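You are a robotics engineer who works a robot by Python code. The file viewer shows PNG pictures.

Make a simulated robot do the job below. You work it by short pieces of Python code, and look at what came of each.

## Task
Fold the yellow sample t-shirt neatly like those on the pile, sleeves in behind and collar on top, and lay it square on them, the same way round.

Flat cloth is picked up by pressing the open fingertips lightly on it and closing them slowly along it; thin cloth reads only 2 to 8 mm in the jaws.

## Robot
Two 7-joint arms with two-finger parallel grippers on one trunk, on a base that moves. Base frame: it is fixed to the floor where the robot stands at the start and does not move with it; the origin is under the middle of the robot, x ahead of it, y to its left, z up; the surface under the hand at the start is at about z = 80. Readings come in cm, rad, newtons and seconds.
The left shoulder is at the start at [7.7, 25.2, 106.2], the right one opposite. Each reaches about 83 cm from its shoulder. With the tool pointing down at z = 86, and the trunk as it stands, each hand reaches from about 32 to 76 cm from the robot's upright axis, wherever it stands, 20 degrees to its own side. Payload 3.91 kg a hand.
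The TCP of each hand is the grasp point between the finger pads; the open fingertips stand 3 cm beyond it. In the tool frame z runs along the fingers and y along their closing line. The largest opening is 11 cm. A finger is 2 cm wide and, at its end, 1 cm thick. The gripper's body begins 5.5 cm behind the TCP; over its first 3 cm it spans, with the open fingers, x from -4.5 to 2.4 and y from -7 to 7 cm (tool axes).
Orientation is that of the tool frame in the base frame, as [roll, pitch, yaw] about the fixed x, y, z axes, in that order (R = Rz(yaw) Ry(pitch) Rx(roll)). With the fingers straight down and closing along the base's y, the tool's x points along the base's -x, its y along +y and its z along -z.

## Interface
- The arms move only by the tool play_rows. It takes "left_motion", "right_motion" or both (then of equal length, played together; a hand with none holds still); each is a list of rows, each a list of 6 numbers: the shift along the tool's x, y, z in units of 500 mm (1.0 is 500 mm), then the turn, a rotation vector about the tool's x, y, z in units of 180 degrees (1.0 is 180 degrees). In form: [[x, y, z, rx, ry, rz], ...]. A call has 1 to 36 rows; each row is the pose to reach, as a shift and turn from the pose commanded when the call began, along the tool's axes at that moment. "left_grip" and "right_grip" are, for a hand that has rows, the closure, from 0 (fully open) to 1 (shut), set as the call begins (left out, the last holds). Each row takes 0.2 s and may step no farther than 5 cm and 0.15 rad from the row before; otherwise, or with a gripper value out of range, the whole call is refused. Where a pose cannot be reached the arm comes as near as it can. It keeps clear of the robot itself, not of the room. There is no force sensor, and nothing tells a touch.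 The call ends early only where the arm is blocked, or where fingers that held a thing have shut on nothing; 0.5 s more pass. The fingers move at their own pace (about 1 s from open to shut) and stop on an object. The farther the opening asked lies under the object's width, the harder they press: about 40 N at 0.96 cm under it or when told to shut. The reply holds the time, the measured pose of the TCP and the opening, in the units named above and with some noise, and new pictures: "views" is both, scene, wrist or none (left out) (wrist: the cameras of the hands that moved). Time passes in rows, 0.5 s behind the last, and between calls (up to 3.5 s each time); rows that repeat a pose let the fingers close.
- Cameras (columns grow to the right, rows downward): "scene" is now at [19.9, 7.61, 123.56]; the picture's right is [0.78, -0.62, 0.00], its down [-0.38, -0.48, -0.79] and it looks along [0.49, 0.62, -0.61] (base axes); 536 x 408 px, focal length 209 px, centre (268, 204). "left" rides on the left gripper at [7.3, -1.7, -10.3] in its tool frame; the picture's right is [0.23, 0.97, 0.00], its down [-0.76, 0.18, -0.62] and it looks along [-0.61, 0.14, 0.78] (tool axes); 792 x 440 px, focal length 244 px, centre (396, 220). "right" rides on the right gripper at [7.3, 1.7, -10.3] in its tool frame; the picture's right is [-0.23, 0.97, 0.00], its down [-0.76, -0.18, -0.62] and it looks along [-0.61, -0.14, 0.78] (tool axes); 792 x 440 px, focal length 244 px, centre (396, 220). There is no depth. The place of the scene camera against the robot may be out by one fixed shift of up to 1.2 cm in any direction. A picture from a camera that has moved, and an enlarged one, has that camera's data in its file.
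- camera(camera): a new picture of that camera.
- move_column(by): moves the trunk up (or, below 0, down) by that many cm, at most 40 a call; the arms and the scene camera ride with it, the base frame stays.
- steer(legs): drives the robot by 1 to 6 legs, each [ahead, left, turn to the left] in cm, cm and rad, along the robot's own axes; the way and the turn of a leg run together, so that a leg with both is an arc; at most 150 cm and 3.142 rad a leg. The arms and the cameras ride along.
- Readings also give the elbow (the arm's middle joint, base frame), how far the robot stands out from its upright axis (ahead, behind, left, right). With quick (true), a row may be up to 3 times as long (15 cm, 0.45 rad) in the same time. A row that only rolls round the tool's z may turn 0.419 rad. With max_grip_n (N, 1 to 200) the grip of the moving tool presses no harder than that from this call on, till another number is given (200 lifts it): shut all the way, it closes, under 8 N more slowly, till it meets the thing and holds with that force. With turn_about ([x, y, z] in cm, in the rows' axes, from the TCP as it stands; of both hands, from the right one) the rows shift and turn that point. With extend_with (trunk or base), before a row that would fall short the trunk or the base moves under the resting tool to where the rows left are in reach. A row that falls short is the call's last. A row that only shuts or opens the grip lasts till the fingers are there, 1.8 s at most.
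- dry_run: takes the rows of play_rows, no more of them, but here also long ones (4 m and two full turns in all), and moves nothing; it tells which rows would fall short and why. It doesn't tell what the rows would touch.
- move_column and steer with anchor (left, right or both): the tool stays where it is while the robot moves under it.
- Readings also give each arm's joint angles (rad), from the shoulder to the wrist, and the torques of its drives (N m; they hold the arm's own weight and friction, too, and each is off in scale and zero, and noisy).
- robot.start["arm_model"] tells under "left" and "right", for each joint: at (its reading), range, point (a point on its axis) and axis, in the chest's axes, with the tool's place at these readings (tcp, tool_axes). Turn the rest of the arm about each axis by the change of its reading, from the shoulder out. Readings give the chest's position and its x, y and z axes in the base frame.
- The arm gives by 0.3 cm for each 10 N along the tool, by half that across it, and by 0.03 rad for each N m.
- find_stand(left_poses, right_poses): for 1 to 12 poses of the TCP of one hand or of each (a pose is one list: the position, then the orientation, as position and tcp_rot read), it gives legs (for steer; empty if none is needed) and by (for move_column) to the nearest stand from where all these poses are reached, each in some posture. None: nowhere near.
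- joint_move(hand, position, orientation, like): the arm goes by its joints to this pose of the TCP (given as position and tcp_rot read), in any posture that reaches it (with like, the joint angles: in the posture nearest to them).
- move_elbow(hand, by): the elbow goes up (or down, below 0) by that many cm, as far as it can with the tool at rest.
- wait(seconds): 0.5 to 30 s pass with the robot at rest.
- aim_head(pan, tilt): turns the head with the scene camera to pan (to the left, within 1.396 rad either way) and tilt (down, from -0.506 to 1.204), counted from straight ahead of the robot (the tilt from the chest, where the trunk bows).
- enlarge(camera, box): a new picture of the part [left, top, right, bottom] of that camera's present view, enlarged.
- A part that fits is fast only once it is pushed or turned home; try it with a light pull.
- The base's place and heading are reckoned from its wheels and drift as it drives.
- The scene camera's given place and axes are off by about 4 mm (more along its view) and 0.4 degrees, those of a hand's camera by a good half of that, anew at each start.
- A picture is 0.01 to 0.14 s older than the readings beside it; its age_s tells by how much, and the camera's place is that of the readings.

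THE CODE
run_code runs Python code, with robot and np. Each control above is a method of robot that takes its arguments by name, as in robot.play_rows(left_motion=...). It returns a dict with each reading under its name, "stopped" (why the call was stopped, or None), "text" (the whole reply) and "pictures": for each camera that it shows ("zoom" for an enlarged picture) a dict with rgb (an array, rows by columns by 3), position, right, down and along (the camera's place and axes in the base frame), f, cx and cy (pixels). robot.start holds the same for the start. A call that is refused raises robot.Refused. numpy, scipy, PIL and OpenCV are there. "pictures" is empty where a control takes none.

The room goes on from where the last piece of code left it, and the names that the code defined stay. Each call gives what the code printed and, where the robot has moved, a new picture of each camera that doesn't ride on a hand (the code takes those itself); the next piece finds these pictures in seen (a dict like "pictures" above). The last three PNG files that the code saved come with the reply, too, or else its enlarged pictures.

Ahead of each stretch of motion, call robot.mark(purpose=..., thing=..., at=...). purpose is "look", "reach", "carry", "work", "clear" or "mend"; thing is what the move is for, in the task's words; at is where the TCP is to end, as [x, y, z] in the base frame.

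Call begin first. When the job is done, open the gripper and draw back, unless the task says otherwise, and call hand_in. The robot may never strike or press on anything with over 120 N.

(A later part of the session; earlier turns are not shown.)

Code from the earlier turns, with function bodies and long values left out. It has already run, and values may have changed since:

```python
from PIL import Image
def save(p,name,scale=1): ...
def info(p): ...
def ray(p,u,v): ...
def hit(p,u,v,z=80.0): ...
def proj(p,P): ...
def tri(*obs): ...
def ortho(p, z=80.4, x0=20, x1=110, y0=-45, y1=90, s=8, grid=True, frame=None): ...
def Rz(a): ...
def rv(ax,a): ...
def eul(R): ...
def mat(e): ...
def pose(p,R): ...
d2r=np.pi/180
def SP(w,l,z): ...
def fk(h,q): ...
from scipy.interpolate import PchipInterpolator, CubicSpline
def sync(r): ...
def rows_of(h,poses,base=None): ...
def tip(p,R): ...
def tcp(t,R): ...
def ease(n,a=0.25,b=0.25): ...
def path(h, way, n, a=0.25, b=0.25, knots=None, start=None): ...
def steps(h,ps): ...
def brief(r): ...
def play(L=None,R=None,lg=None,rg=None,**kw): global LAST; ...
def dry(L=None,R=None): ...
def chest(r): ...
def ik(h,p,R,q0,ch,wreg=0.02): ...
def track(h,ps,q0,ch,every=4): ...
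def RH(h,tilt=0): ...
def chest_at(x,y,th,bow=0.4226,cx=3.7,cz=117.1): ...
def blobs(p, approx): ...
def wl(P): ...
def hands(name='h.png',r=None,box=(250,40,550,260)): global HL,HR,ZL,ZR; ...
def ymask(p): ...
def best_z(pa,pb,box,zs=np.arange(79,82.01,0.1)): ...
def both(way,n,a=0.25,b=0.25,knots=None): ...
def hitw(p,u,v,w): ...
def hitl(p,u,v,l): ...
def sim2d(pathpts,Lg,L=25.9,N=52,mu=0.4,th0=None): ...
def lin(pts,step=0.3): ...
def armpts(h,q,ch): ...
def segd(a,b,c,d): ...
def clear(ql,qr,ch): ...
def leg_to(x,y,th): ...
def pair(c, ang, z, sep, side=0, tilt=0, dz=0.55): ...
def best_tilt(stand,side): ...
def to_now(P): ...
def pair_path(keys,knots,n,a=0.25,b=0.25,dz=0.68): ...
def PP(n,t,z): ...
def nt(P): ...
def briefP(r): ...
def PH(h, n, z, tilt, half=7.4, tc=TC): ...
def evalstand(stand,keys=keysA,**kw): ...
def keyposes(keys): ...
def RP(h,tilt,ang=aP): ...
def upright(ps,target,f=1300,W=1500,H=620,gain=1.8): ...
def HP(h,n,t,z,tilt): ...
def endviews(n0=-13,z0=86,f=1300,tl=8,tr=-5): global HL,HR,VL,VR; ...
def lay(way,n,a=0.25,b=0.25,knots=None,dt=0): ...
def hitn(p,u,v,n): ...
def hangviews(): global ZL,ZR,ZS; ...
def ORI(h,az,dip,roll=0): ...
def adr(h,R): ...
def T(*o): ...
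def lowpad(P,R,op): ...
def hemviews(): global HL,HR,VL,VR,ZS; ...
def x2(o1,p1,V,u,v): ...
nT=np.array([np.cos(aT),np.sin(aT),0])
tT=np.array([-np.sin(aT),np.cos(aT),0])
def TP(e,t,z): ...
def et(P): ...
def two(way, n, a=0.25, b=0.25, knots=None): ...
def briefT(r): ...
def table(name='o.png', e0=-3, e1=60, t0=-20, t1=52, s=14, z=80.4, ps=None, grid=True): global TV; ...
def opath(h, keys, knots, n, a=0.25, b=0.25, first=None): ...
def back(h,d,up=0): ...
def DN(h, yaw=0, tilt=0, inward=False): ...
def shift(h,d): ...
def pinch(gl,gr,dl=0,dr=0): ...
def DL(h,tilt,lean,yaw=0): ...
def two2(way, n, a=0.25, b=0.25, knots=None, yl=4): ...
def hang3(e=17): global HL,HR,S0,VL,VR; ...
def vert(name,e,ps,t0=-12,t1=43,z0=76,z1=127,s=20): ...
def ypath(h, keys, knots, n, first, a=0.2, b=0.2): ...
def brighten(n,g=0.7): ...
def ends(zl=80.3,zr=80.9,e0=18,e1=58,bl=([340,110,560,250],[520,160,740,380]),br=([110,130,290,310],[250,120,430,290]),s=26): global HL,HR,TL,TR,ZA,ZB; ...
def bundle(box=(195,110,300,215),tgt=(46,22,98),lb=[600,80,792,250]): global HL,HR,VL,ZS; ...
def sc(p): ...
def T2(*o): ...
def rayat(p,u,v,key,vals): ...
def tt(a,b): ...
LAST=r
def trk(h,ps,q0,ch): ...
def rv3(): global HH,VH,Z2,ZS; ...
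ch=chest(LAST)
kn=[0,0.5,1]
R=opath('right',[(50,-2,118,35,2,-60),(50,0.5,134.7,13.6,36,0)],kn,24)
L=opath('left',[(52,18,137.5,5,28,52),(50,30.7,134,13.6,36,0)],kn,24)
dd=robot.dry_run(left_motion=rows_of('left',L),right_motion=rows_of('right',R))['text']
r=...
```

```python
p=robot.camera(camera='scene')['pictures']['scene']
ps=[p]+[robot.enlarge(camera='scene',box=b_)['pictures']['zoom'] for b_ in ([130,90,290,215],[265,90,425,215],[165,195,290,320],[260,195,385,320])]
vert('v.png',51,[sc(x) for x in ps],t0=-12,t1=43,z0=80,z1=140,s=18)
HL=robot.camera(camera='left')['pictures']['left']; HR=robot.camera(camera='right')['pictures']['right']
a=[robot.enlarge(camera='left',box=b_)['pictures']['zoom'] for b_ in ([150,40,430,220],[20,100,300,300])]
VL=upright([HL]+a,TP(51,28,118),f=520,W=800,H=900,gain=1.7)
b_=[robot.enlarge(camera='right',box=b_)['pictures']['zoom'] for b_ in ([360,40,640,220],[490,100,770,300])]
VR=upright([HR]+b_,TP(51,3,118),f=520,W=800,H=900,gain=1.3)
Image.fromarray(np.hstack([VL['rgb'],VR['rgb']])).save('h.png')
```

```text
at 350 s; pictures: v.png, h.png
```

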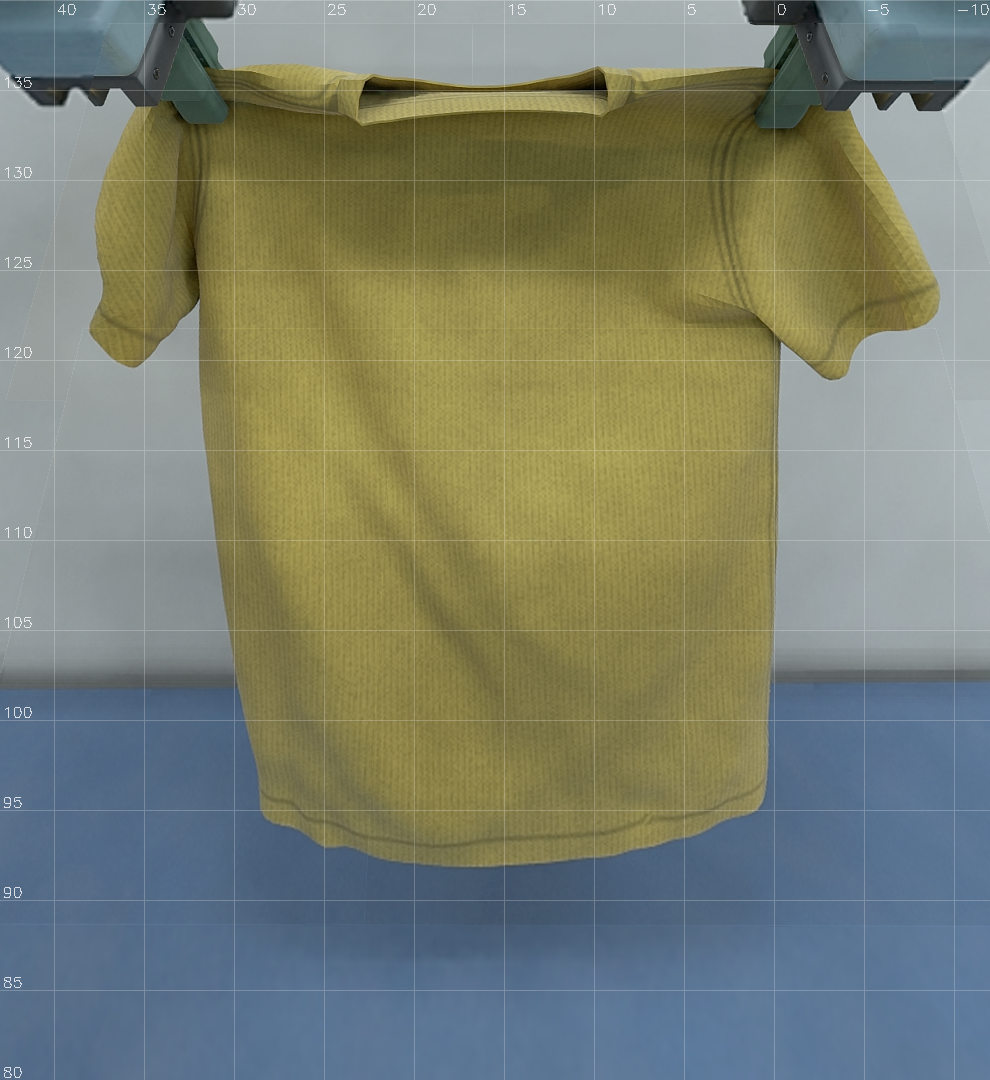

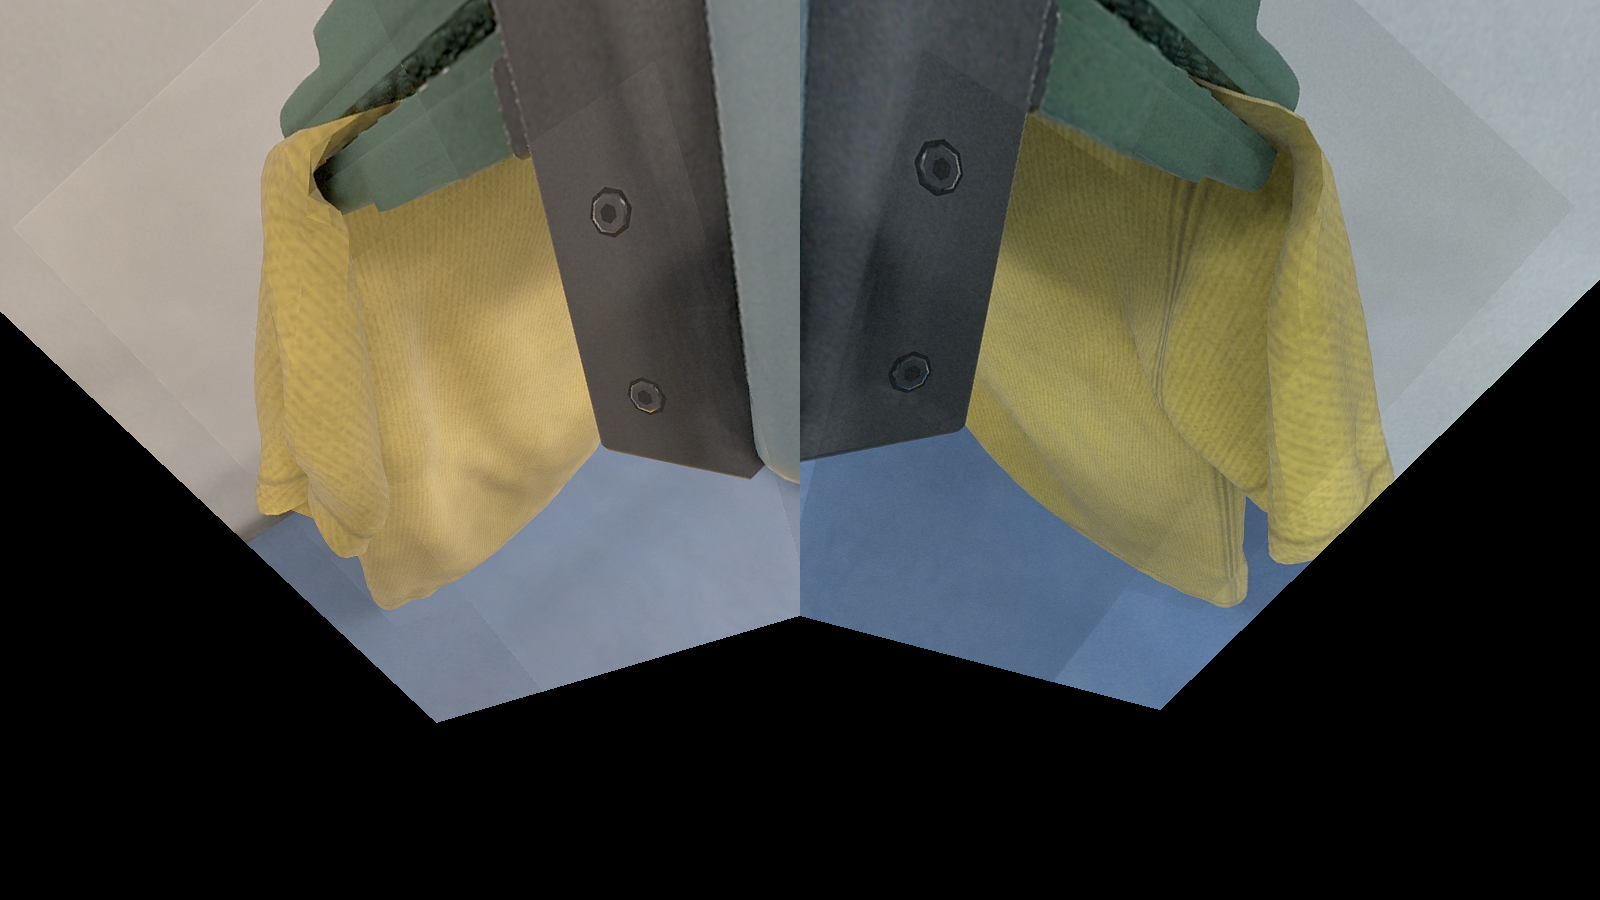

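```python
S=sc(p)
def vp(t,z,e=51): return proj(S,TP(e,t,z))
print('right hem',T2((S,*vp(0.7,95.2)),(VR,435,603)))
print('left hem',T2((S,*vp(28.4,94.6)),(VL,385,608)))
print('right armpit',T2((S,*vp(1.2,122.6)),(VR,365,410)))
print('right sleeve tip',T2((S,*vp(-8.8,122.8)),(VR,490,560)))
print('left sleeve low',T2((S,*vp(35.7,119.7)),(VL,350,555)))
a=robot.enlarge(camera='left',box=[130,110,290,240])['pictures']['zoom']; b=robot.enlarge(camera='right',box=[500,110,660,240])['pictures']['zoom']
V1=upright([HL,a],TP(53,26,97),f=1800,W=800,H=800,gain=1.7); V2=upright([HR,b],TP(53,5,97),f=1800,W=800,H=800,gain=1.3)
Image.fromarray(np.hstack([V1['rgb'],V2['rgb']])).save('h.png')
z=robot.enlarge(camera='scene',box=[200,250,345,325])['pictures']['zoom']; save(z,'s.png',2.4); Image.fromarray(brighten('s.png',0.6)).save('s.png')
```

```text
right hem (array([52.66,  0.17, 93.51]), [[-0.7, -0.6], [0.4, 2.2]])
left hem (array([51.99, 28.94, 93.24]), [[-0.7, 0.7], [0.4, -2.4]])
right armpit (array([ 48.17,   2.64, 123.92]), [[-1.3, -1.5], [1.6, 7.8]])
right sleeve tip (array([ 45.32,  -4.82, 124.9 ]), [[-0.1, -0.1], [0.2, 0.7]])
left sleeve low (array([ 46.69,  33.85, 121.33]), [[-2.7, 1.8], [2.9, -12.4]])
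at 350 s; pictures: h.png, s.png
```

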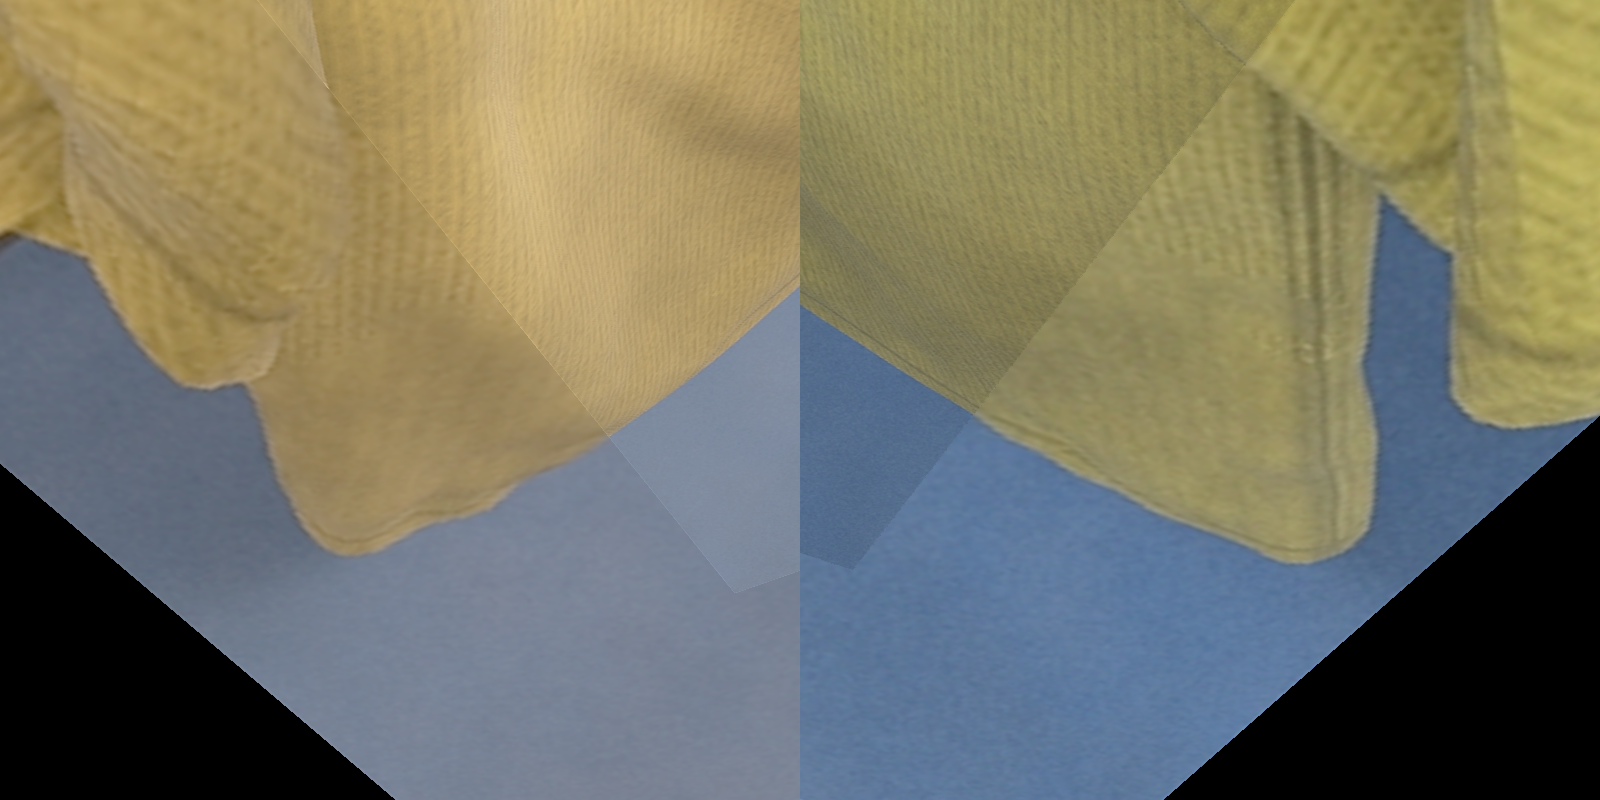

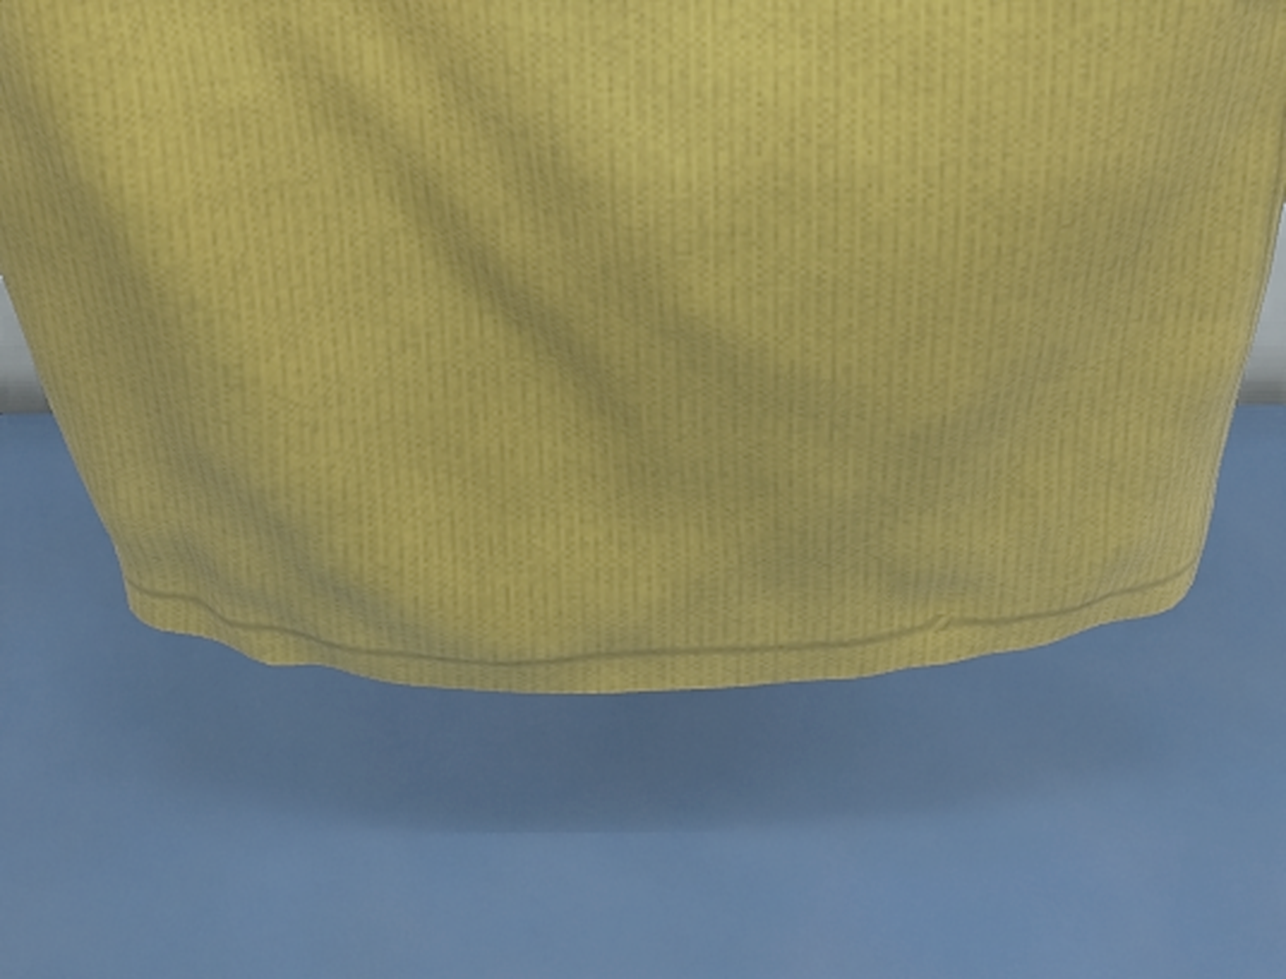

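```python
def both(e,z,sep,dip,tc=15.6,dzr=0.7):
    return tcp(TP(e,tc+sep/2,z),ORI('left',13.6,dip,0)),tcp(TP(e,tc-sep/2,z+dzr),ORI('right',13.6,dip,0))
seq=[(49,137,31.0,33),(48,139,31.2,30),(52,128,31.2,38),(52,128,31.2,38),(47,139,31.2,30),(47,139,31.2,30),(52,128,31.2,38),(52,128,31.2,38),(50,131,31.2,37),(50,133,31.2,36)]
P=[both(*s) for s in seq]; L=[x[0] for x in P]; R=[x[1] for x in P]
print(steps('left',L),steps('right',R))
dd=robot.dry_run(left_motion=rows_of('left',L),right_motion=rows_of('right',R))['text']; print(dd)
if 'every row is in reach' in dd:
    robot.mark(purpose='mend',thing='yellow sample t-shirt: shake it out',at=[float(x) for x in L[-1][0]])
    r=play(L,R,quick=True); briefT(r)
```

```text
(np.float64(11.87), 0.14) (np.float64(11.87), 0.14)
every row is in reach
t 352.0 None
left [ 49.97  31.09 132.98] [13.1 36.  -0.1] err [-0.01 -0.09 -0.02] open 0.34 [2.416, 0.579, -1.157, 1.78, 1.171, -1.754, -0.499]
right [ 49.96   0.15 133.66] [13.6 35.5  0.1] err [-0.09  0.13 -0.06] open 0.28 [2.625, 0.613, -1.422, 1.761, 1.312, -1.58, -0.447]
at 352 s; pictures: scene
```

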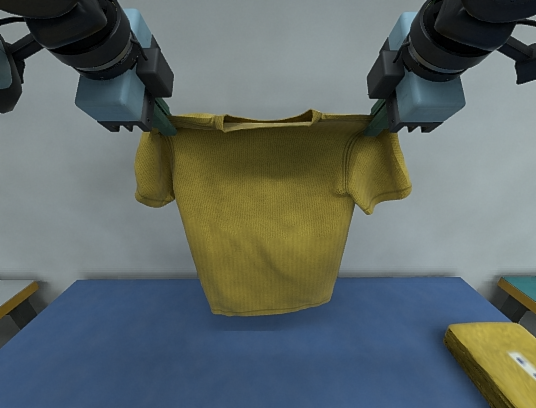

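```python
def hang(e=51):
    global p,ps,HL,HR,VL,VR
    p=robot.camera(camera='scene')['pictures']['scene']
    ps=[p]+[robot.enlarge(camera='scene',box=b_)['pictures']['zoom'] for b_ in ([120,90,290,220],[255,90,425,220],[160,195,290,325],[255,195,385,325])]
    vert('v.png',e,[sc(x) for x in ps],t0=-12,t1=43,z0=80,z1=140,s=18)
    HL=robot.camera(camera='left')['pictures']['left']; HR=robot.camera(camera='right')['pictures']['right']
    a=[robot.enlarge(camera='left',box=b_)['pictures']['zoom'] for b_ in ([150,40,430,220],[130,110,290,240])]
    VL=upright([HL]+a,TP(e,28,112),f=700,W=800,H=900,gain=1.7)
    b_=[robot.enlarge(camera='right',box=b_)['pictures']['zoom'] for b_ in ([360,40,640,220],[500,110,660,240])]
    VR=upright([HR]+b_,TP(e,3,112),f=700,W=800,H=900,gain=1.3)
    Image.fromarray(np.hstack([VL['rgb'],VR['rgb']])).save('h.png')
hang()
```

```text
at 356 s; pictures: v.png, h.png
```

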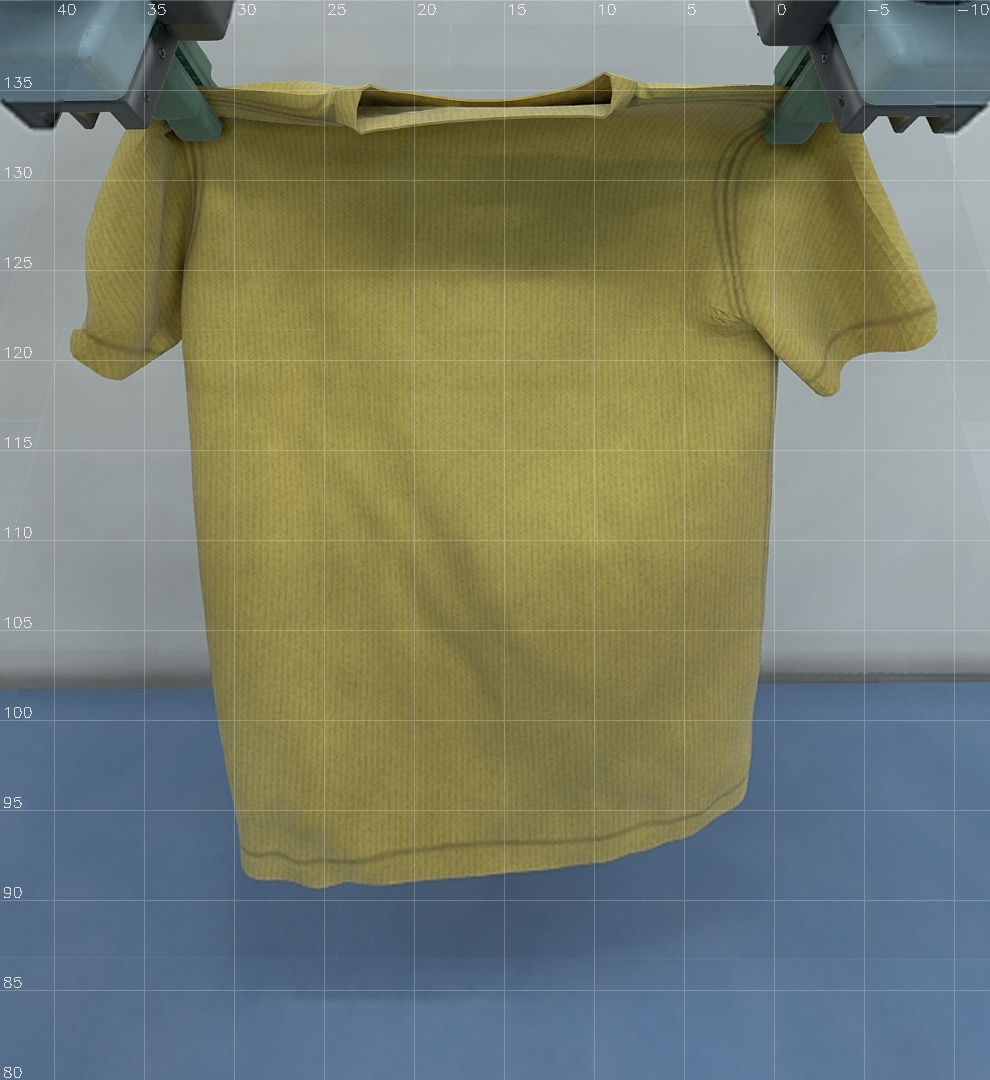

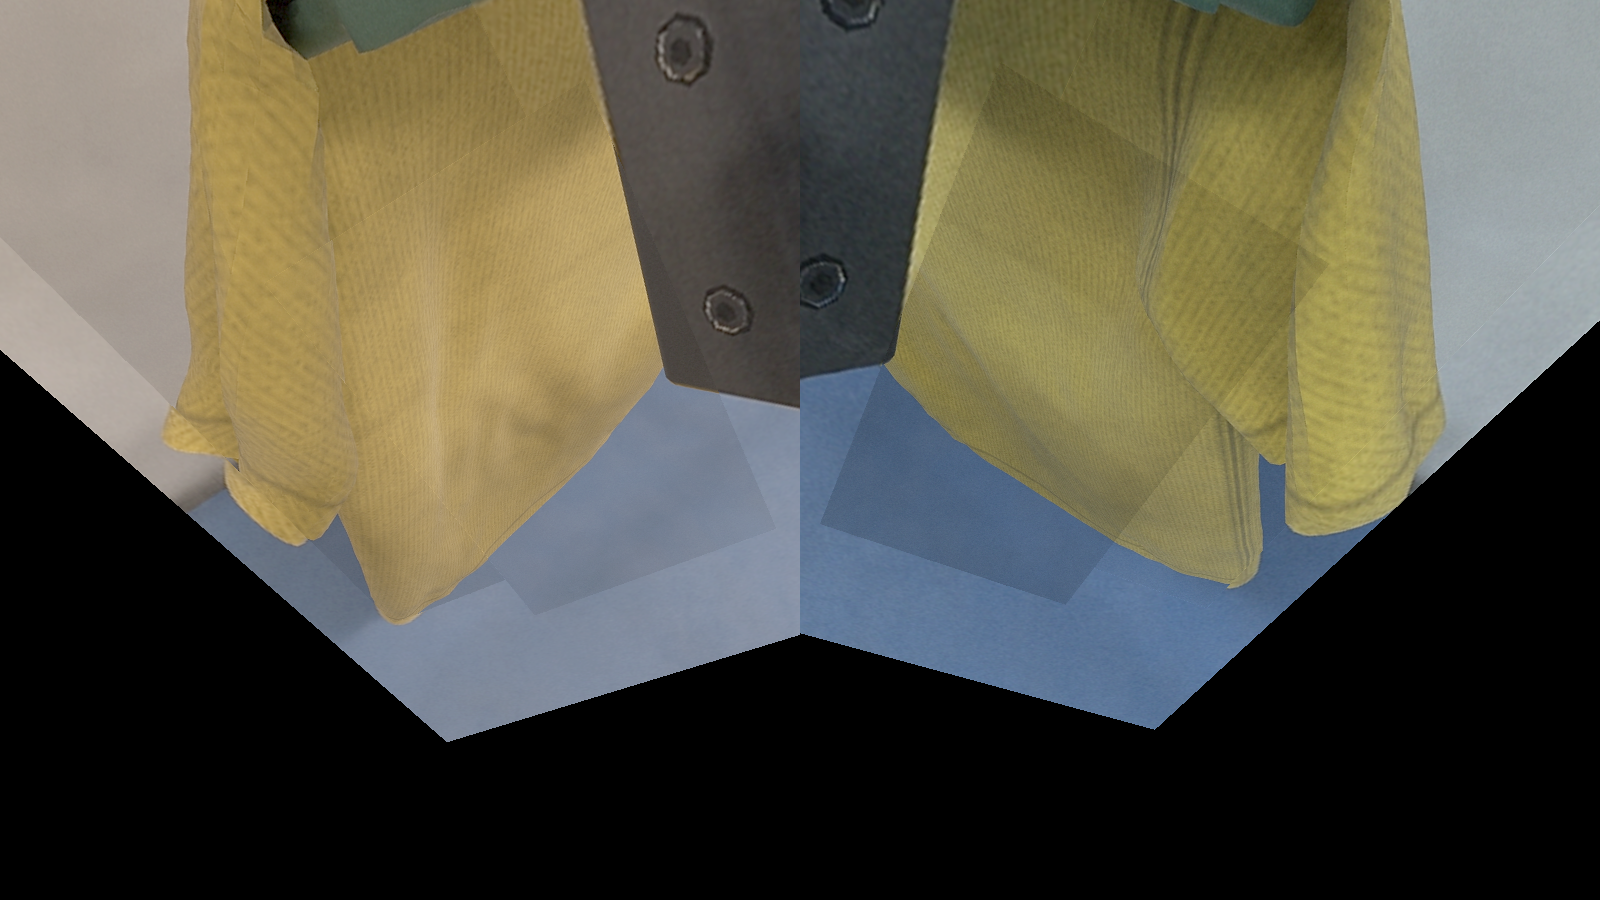

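```python
ch=chest(LAST)
for key in [(50,33,129,55,15,0),(50,36,128,65,10,0),(50,36,128,60,10,-30),(52,40,128,70,15,0),(52,40,128,75,10,-20)]:
    L=opath('left',[key],[0,1],12); print(key,end=' '); trk('left',L,LAST['left_joint angles'],ch)
hang()
```

```text
(50, 33, 129, 55, 15, 0) left [ 2.7   0.32 -1.83  1.79  1.01 -2.01  0.28] err 0.0 elbow [ 24.88  48.33 136.94] lowest 129.6
(50, 36, 128, 65, 10, 0) left [ 2.79  0.24 -2.05  1.76  1.1  -2.01  0.43] err 0.0 elbow [ 23.64  46.2  138.99] lowest 129.6
(50, 36, 128, 60, 10, -30) left [ 2.75  0.32 -1.98  1.83  1.01 -2.01  0.9 ] err 0.0 elbow [ 24.01  48.48 137.91] lowest 128.9
(52, 40, 128, 70, 15, 0) left [ 2.74  0.32 -2.02  1.65  1.08 -2.01  0.34] err 0.0 elbow [ 24.43  48.55 137.41] lowest 129.6
(52, 40, 128, 75, 10, -20) left [ 2.78  0.22 -2.16  1.6   1.14 -2.01  0.76] err 0.0 elbow [ 24.18  45.53 138.55] lowest 129.5
at 356 s; pictures: v.png, h.png
```

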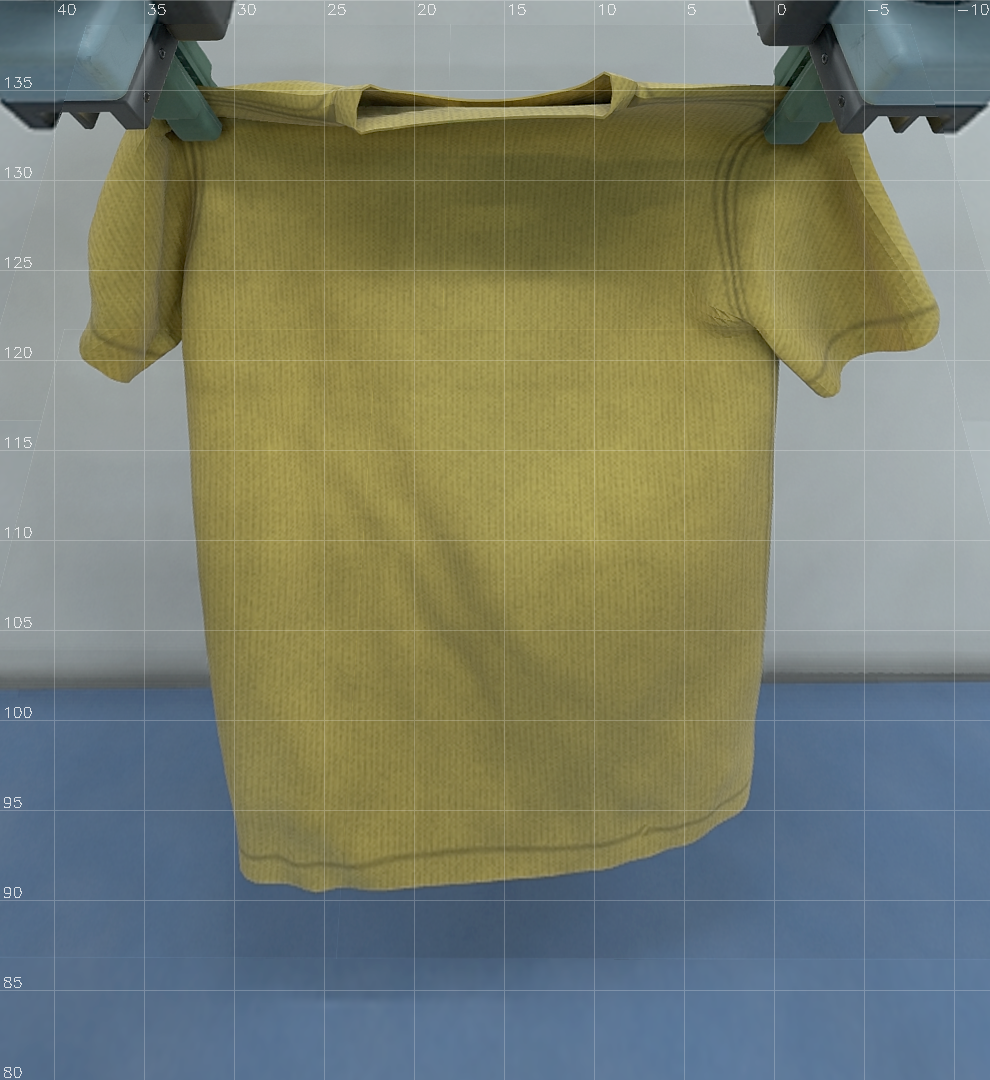

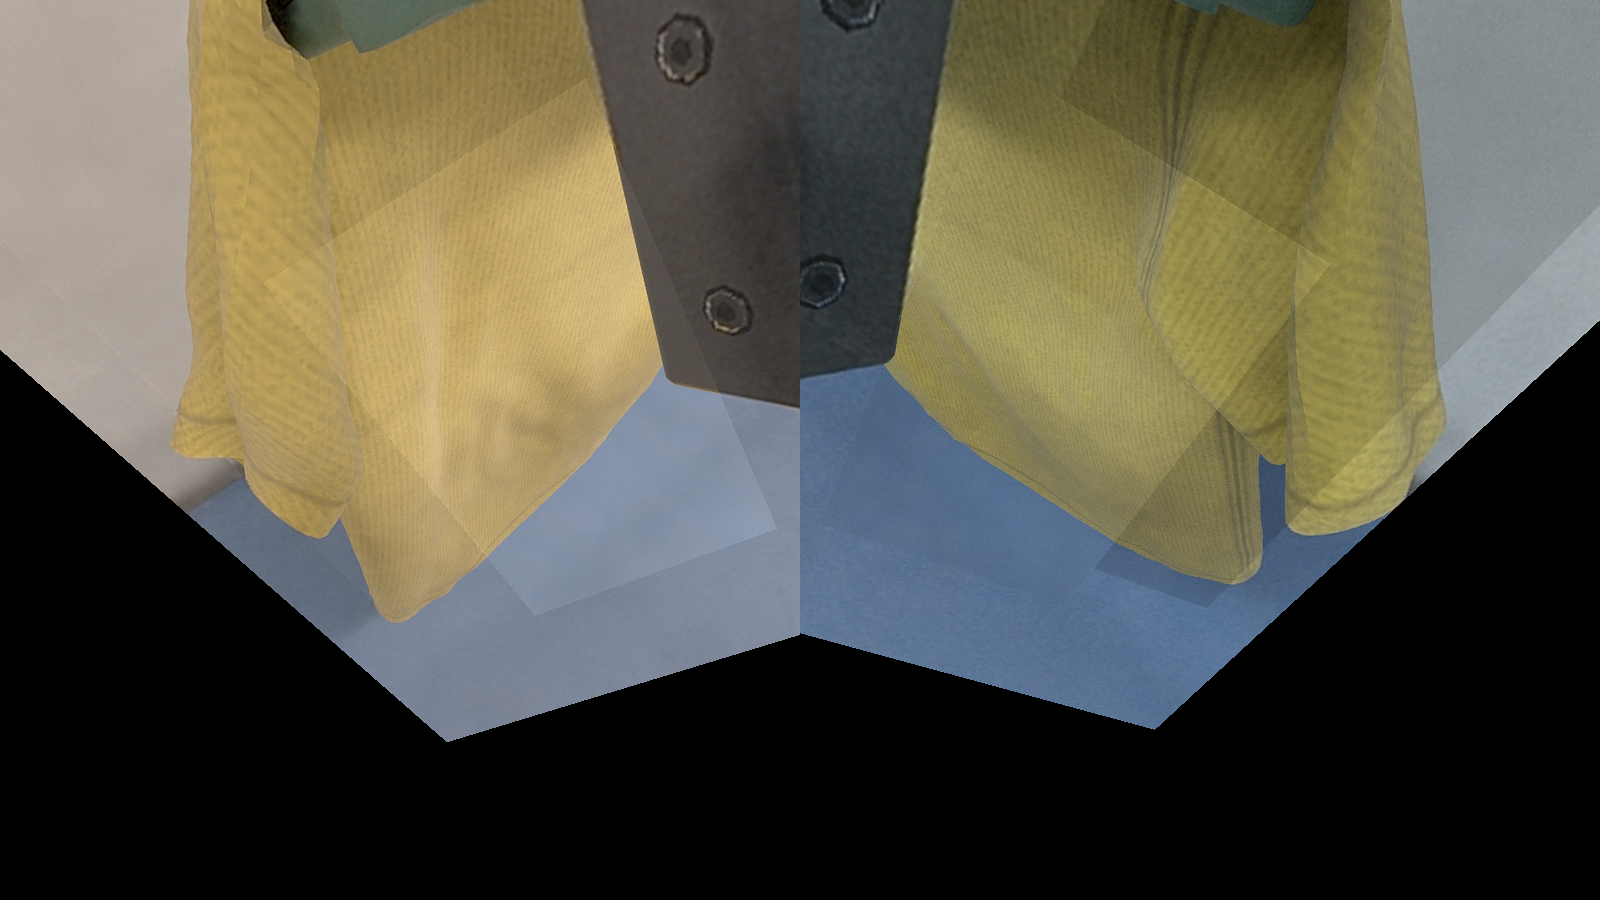

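```python
def tiltpair(e,tc,zc,ang,sep,dip,yl=0,yr=0):
    Q=rv(nT,ang*d2r); c=TP(e,tc,zc)
    return tcp(c+Q@(sep/2*tT),Rz(yl*d2r)@Q@ORI('left',13.6,dip,0)),tcp(c-Q@(sep/2*tT)+np.array([0,0,0.7]),Rz(yr*d2r)@Q@ORI('right',13.6,dip,0))
def tpath(keys,knots,n,a=0.25,b=0.25):
    f=PchipInterpolator(knots,np.array(keys,float)); P=[tiltpair(*f(s)) for s in np.clip(ease(n,a,b),0,1)]
    return [x[0] for x in P],[x[1] for x in P]
K0=(50,15.6,133,0,31.2,36,0,0); K1=(51,15.6,129,-52,30.2,30,25,15)
L,R=tpath([K0,K1],[0,1],11)
print(steps('left',L),steps('right',R),et(tip(*L[-1])),adr('left',L[-1][1]),et(tip(*R[-1])),adr('right',R[-1][1]))
trk('left',L,LAST['left_joint angles'],ch); trk('right',R,LAST['right_joint angles'],ch)
dd=robot.dry_run(left_motion=rows_of('left',L),right_motion=rows_of('right',R))['text']; print(dd)
if 'every row is in reach' in dd:
    robot.mark(purpose='mend',thing='yellow sample t-shirt: let its folded side fall open',at=[float(x) for x in L[-1][0]])
    r=play(L,R); briefT(r); print(et(r['left_elbow']),et(r['right_elbow']))
```

```text
(np.float64(2.05), 0.115) (np.float64(1.18), 0.108) [ 51.   24.9 117.1] [ 14.1  17.9 -55.9] [ 51.    6.3 141.6] [ 4.1 17.9 55.9]
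left [ 1.94  0.51 -1.26  2.17  0.4  -1.75  0.76] err 0.0 elbow [ 30.14  54.45 115.65] lowest 115.7
right [ 2.81  0.36 -1.59  1.62  1.11 -1.57 -1.2 ] err 0.0 elbow [ 21.47 -18.56 139.89] lowest 134.1
every row is in reach
t 358.3 None
left [ 51.    24.9  117.08] [ 14.2  17.8 -55.8] err [-0.   -0.   -0.02] open 0.34 [1.963, 0.515, -1.288, 2.171, 0.415, -1.745, 0.78]
right [ 50.97   6.41 141.49] [ 4.  17.8 55.8] err [-0.06  0.1  -0.11] open 0.28 [2.735, 0.354, -1.491, 1.621, 1.038, -1.644, -1.229]
[ 30.06  54.6  116.3 ] [ 23.09 -18.41 138.29]
at 358 s; pictures: scene
```

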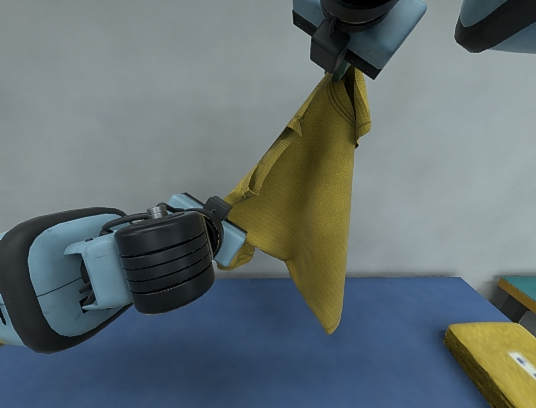

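```python
ZS=robot.enlarge(camera='scene',box=[150,70,400,345])['pictures']['zoom']; save(ZS,'s.png',2.4); Image.fromarray(brighten('s.png',0.6)).save('s.png')
HL=robot.camera(camera='left')['pictures']['left']; HR=robot.camera(camera='right')['pictures']['right']
Image.fromarray(np.vstack([HL['rgb'],HR['rgb']])).save('h.png'); Image.fromarray(brighten('h.png',0.7)).save('h.png')
```

```text
at 361 s; pictures: s.png, h.png
```

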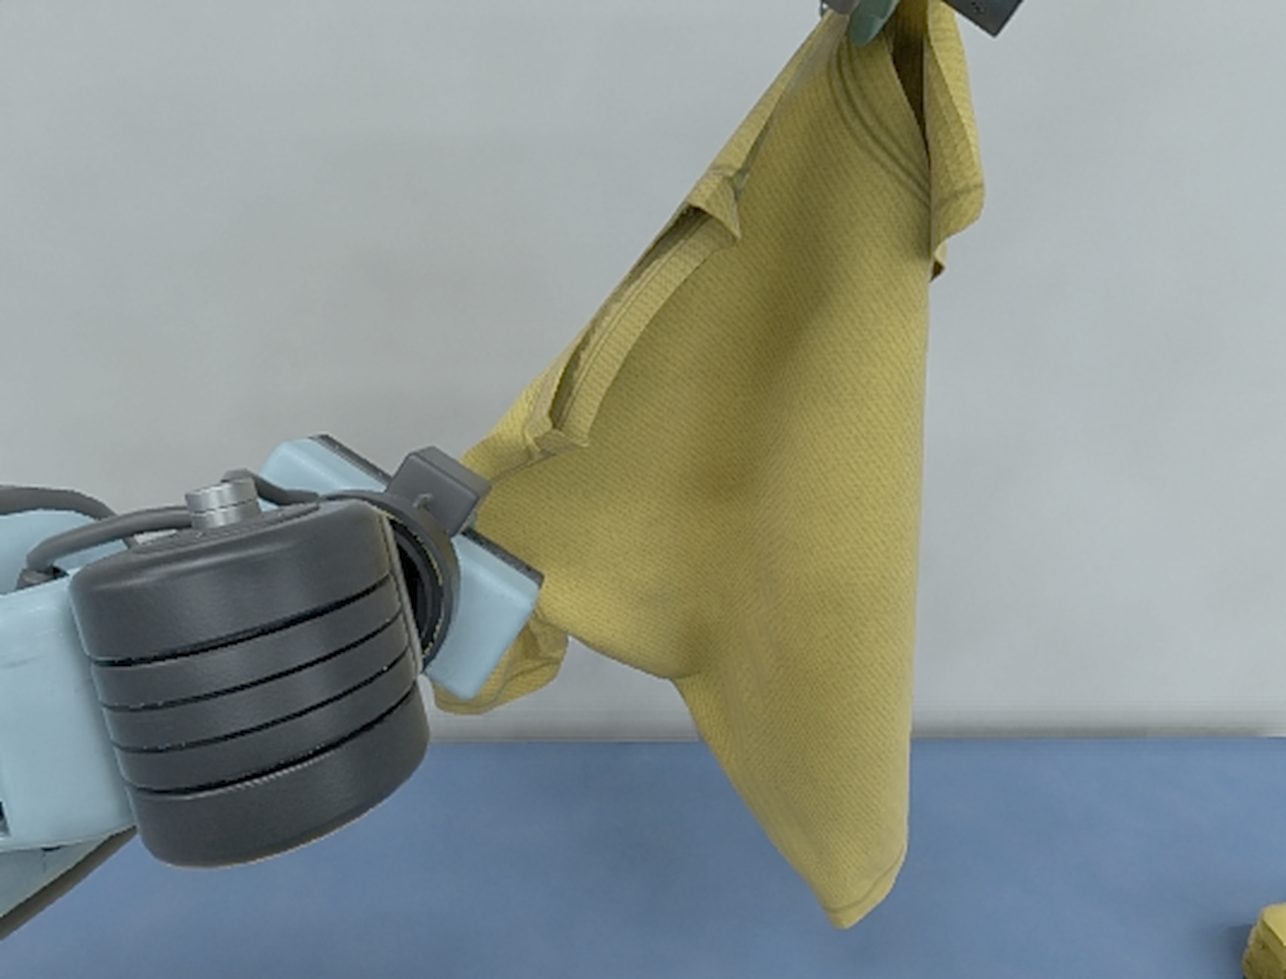

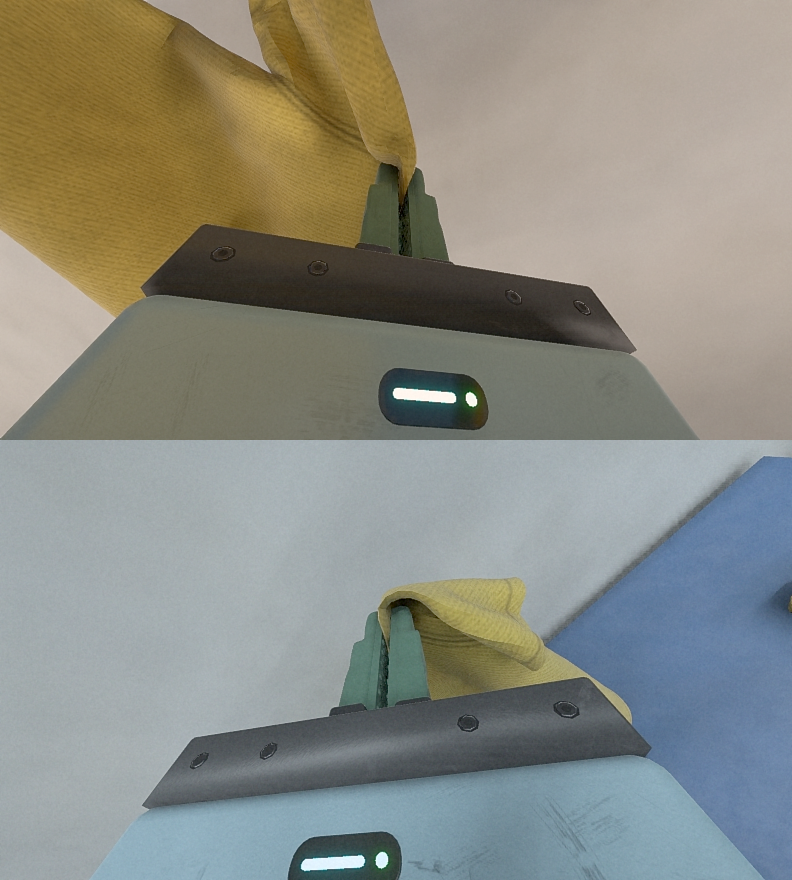

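```python
a=[robot.enlarge(camera='left',box=b_)['pictures']['zoom'] for b_ in ([220,0,440,130],[60,0,280,130])]
VL=upright([HL]+a,TP(54,19,107),f=900,W=1300,H=900,gain=1.7); save(VL,'vl.png')
z=robot.enlarge(camera='scene',box=[210,225,350,340])['pictures']['zoom']; save(z,'s.png',2.4); Image.fromarray(brighten('s.png',0.6)).save('s.png')
print(et(HL['position']))
```

```text
[ 36.22  27.49 114.64]
at 364 s; pictures: vl.png, s.png
```

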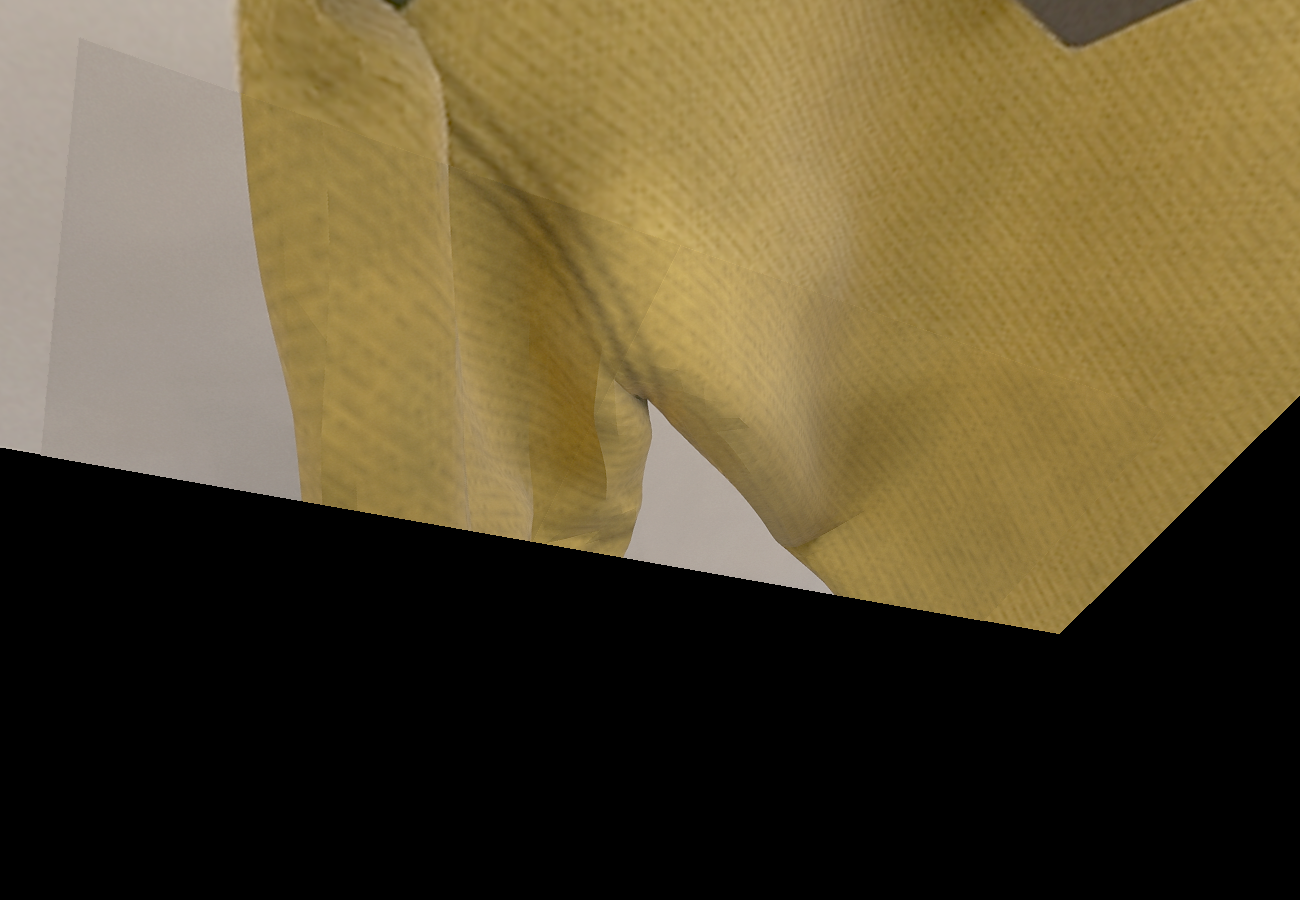

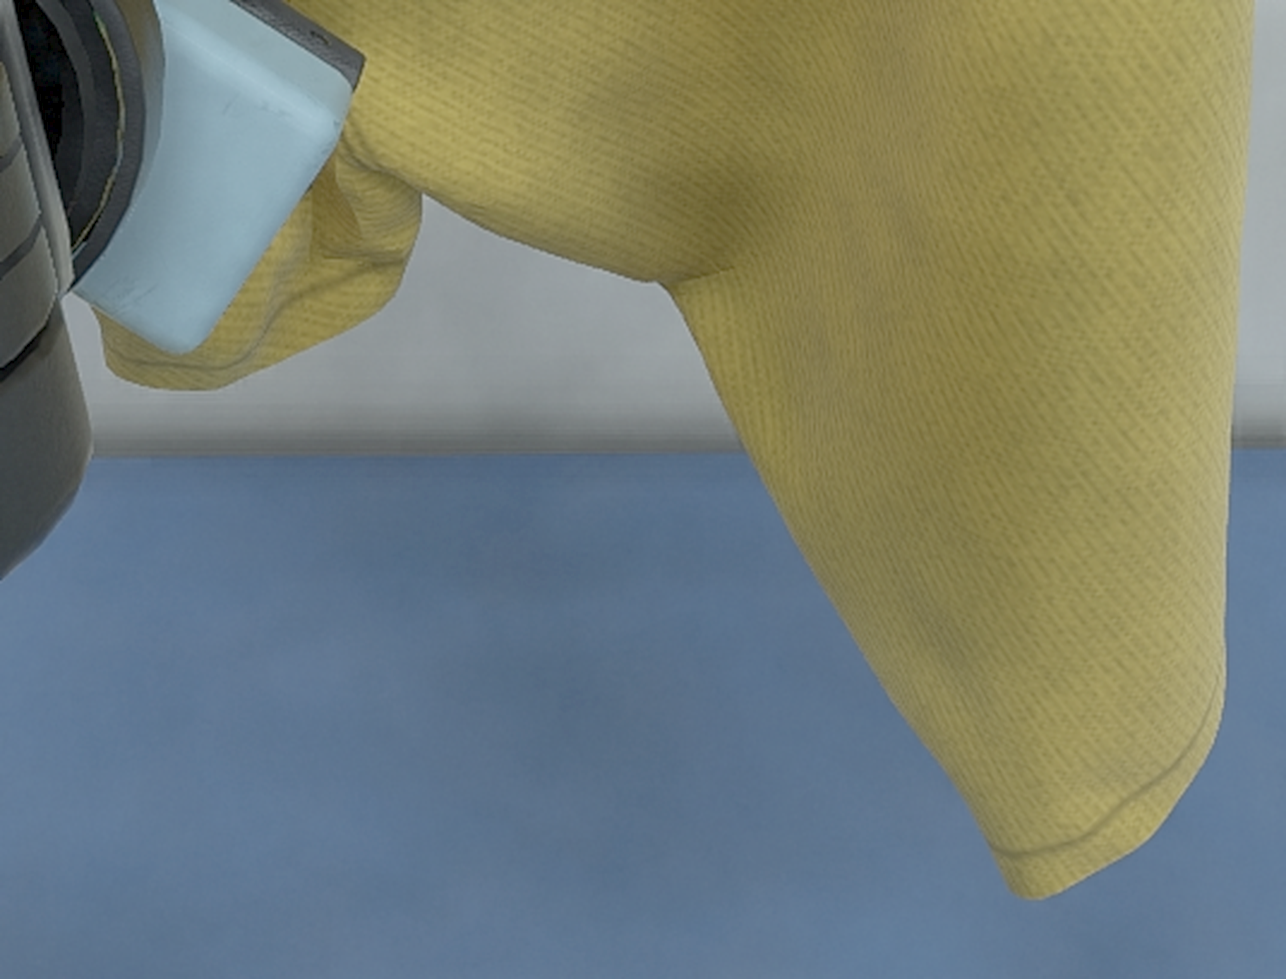

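```python
K2=(51,17,131,-15,30.2,25,32,5); K3=(50,15.6,131,0,31.2,36,0,0)
L,R=tpath([K1,K2,K3],[0,0.55,1],17)
print(steps('left',L),steps('right',R))
ch=chest(LAST); trk('left',L,LAST['left_joint angles'],ch); trk('right',R,LAST['right_joint angles'],ch)
dd=robot.dry_run(left_motion=rows_of('left',L),right_motion=rows_of('right',R))['text']; print(dd)
if 'every row is in reach' in dd:
    robot.mark(purpose='mend',thing='yellow sample t-shirt: hang it level',at=[float(x) for x in L[-1][0]])
    r=play(L,R); briefT(r); print(et(r['left_elbow']),et(r['right_elbow']))
```

```text
(np.float64(1.77), 0.129) (np.float64(0.98), 0.095)
left [ 2.41  0.61 -1.2   1.83  1.17 -1.73 -0.46] err 0.0 elbow [ 25.73  57.41 128.97] lowest 116.6
right [ 2.49  0.61 -1.29  1.81  1.22 -1.67 -0.45] err 0.0 elbow [ 24.44 -26.45 130.78] lowest 130.8
every row is in reach
t 367.9 None
left [ 49.91  31.12 131.02] [13.4 36.1 -0.3] err [-0.07 -0.09  0.03] open 0.34 [2.58, 0.644, -1.426, 1.834, 1.283, -1.576, -0.398]
right [ 49.92   0.19 131.54] [13.5 35.6 -0.1] err [-0.14  0.16 -0.17] open 0.28 [2.47, 0.609, -1.276, 1.82, 1.206, -1.674, -0.435]
[ 23.05  58.37 132.51] [ 24.65 -26.41 130.5 ]
at 368 s; pictures: scene
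```

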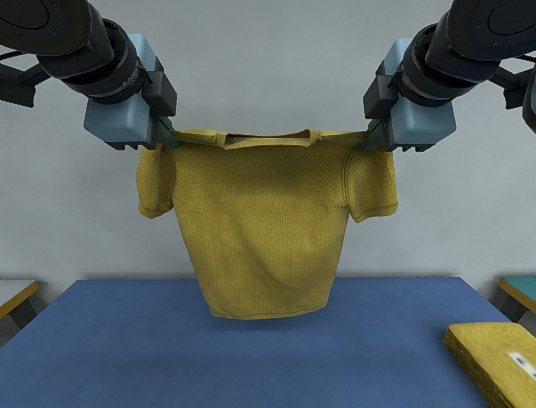

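```python
hang()
```

```text
at 368 s; pictures: v.png, h.png
```

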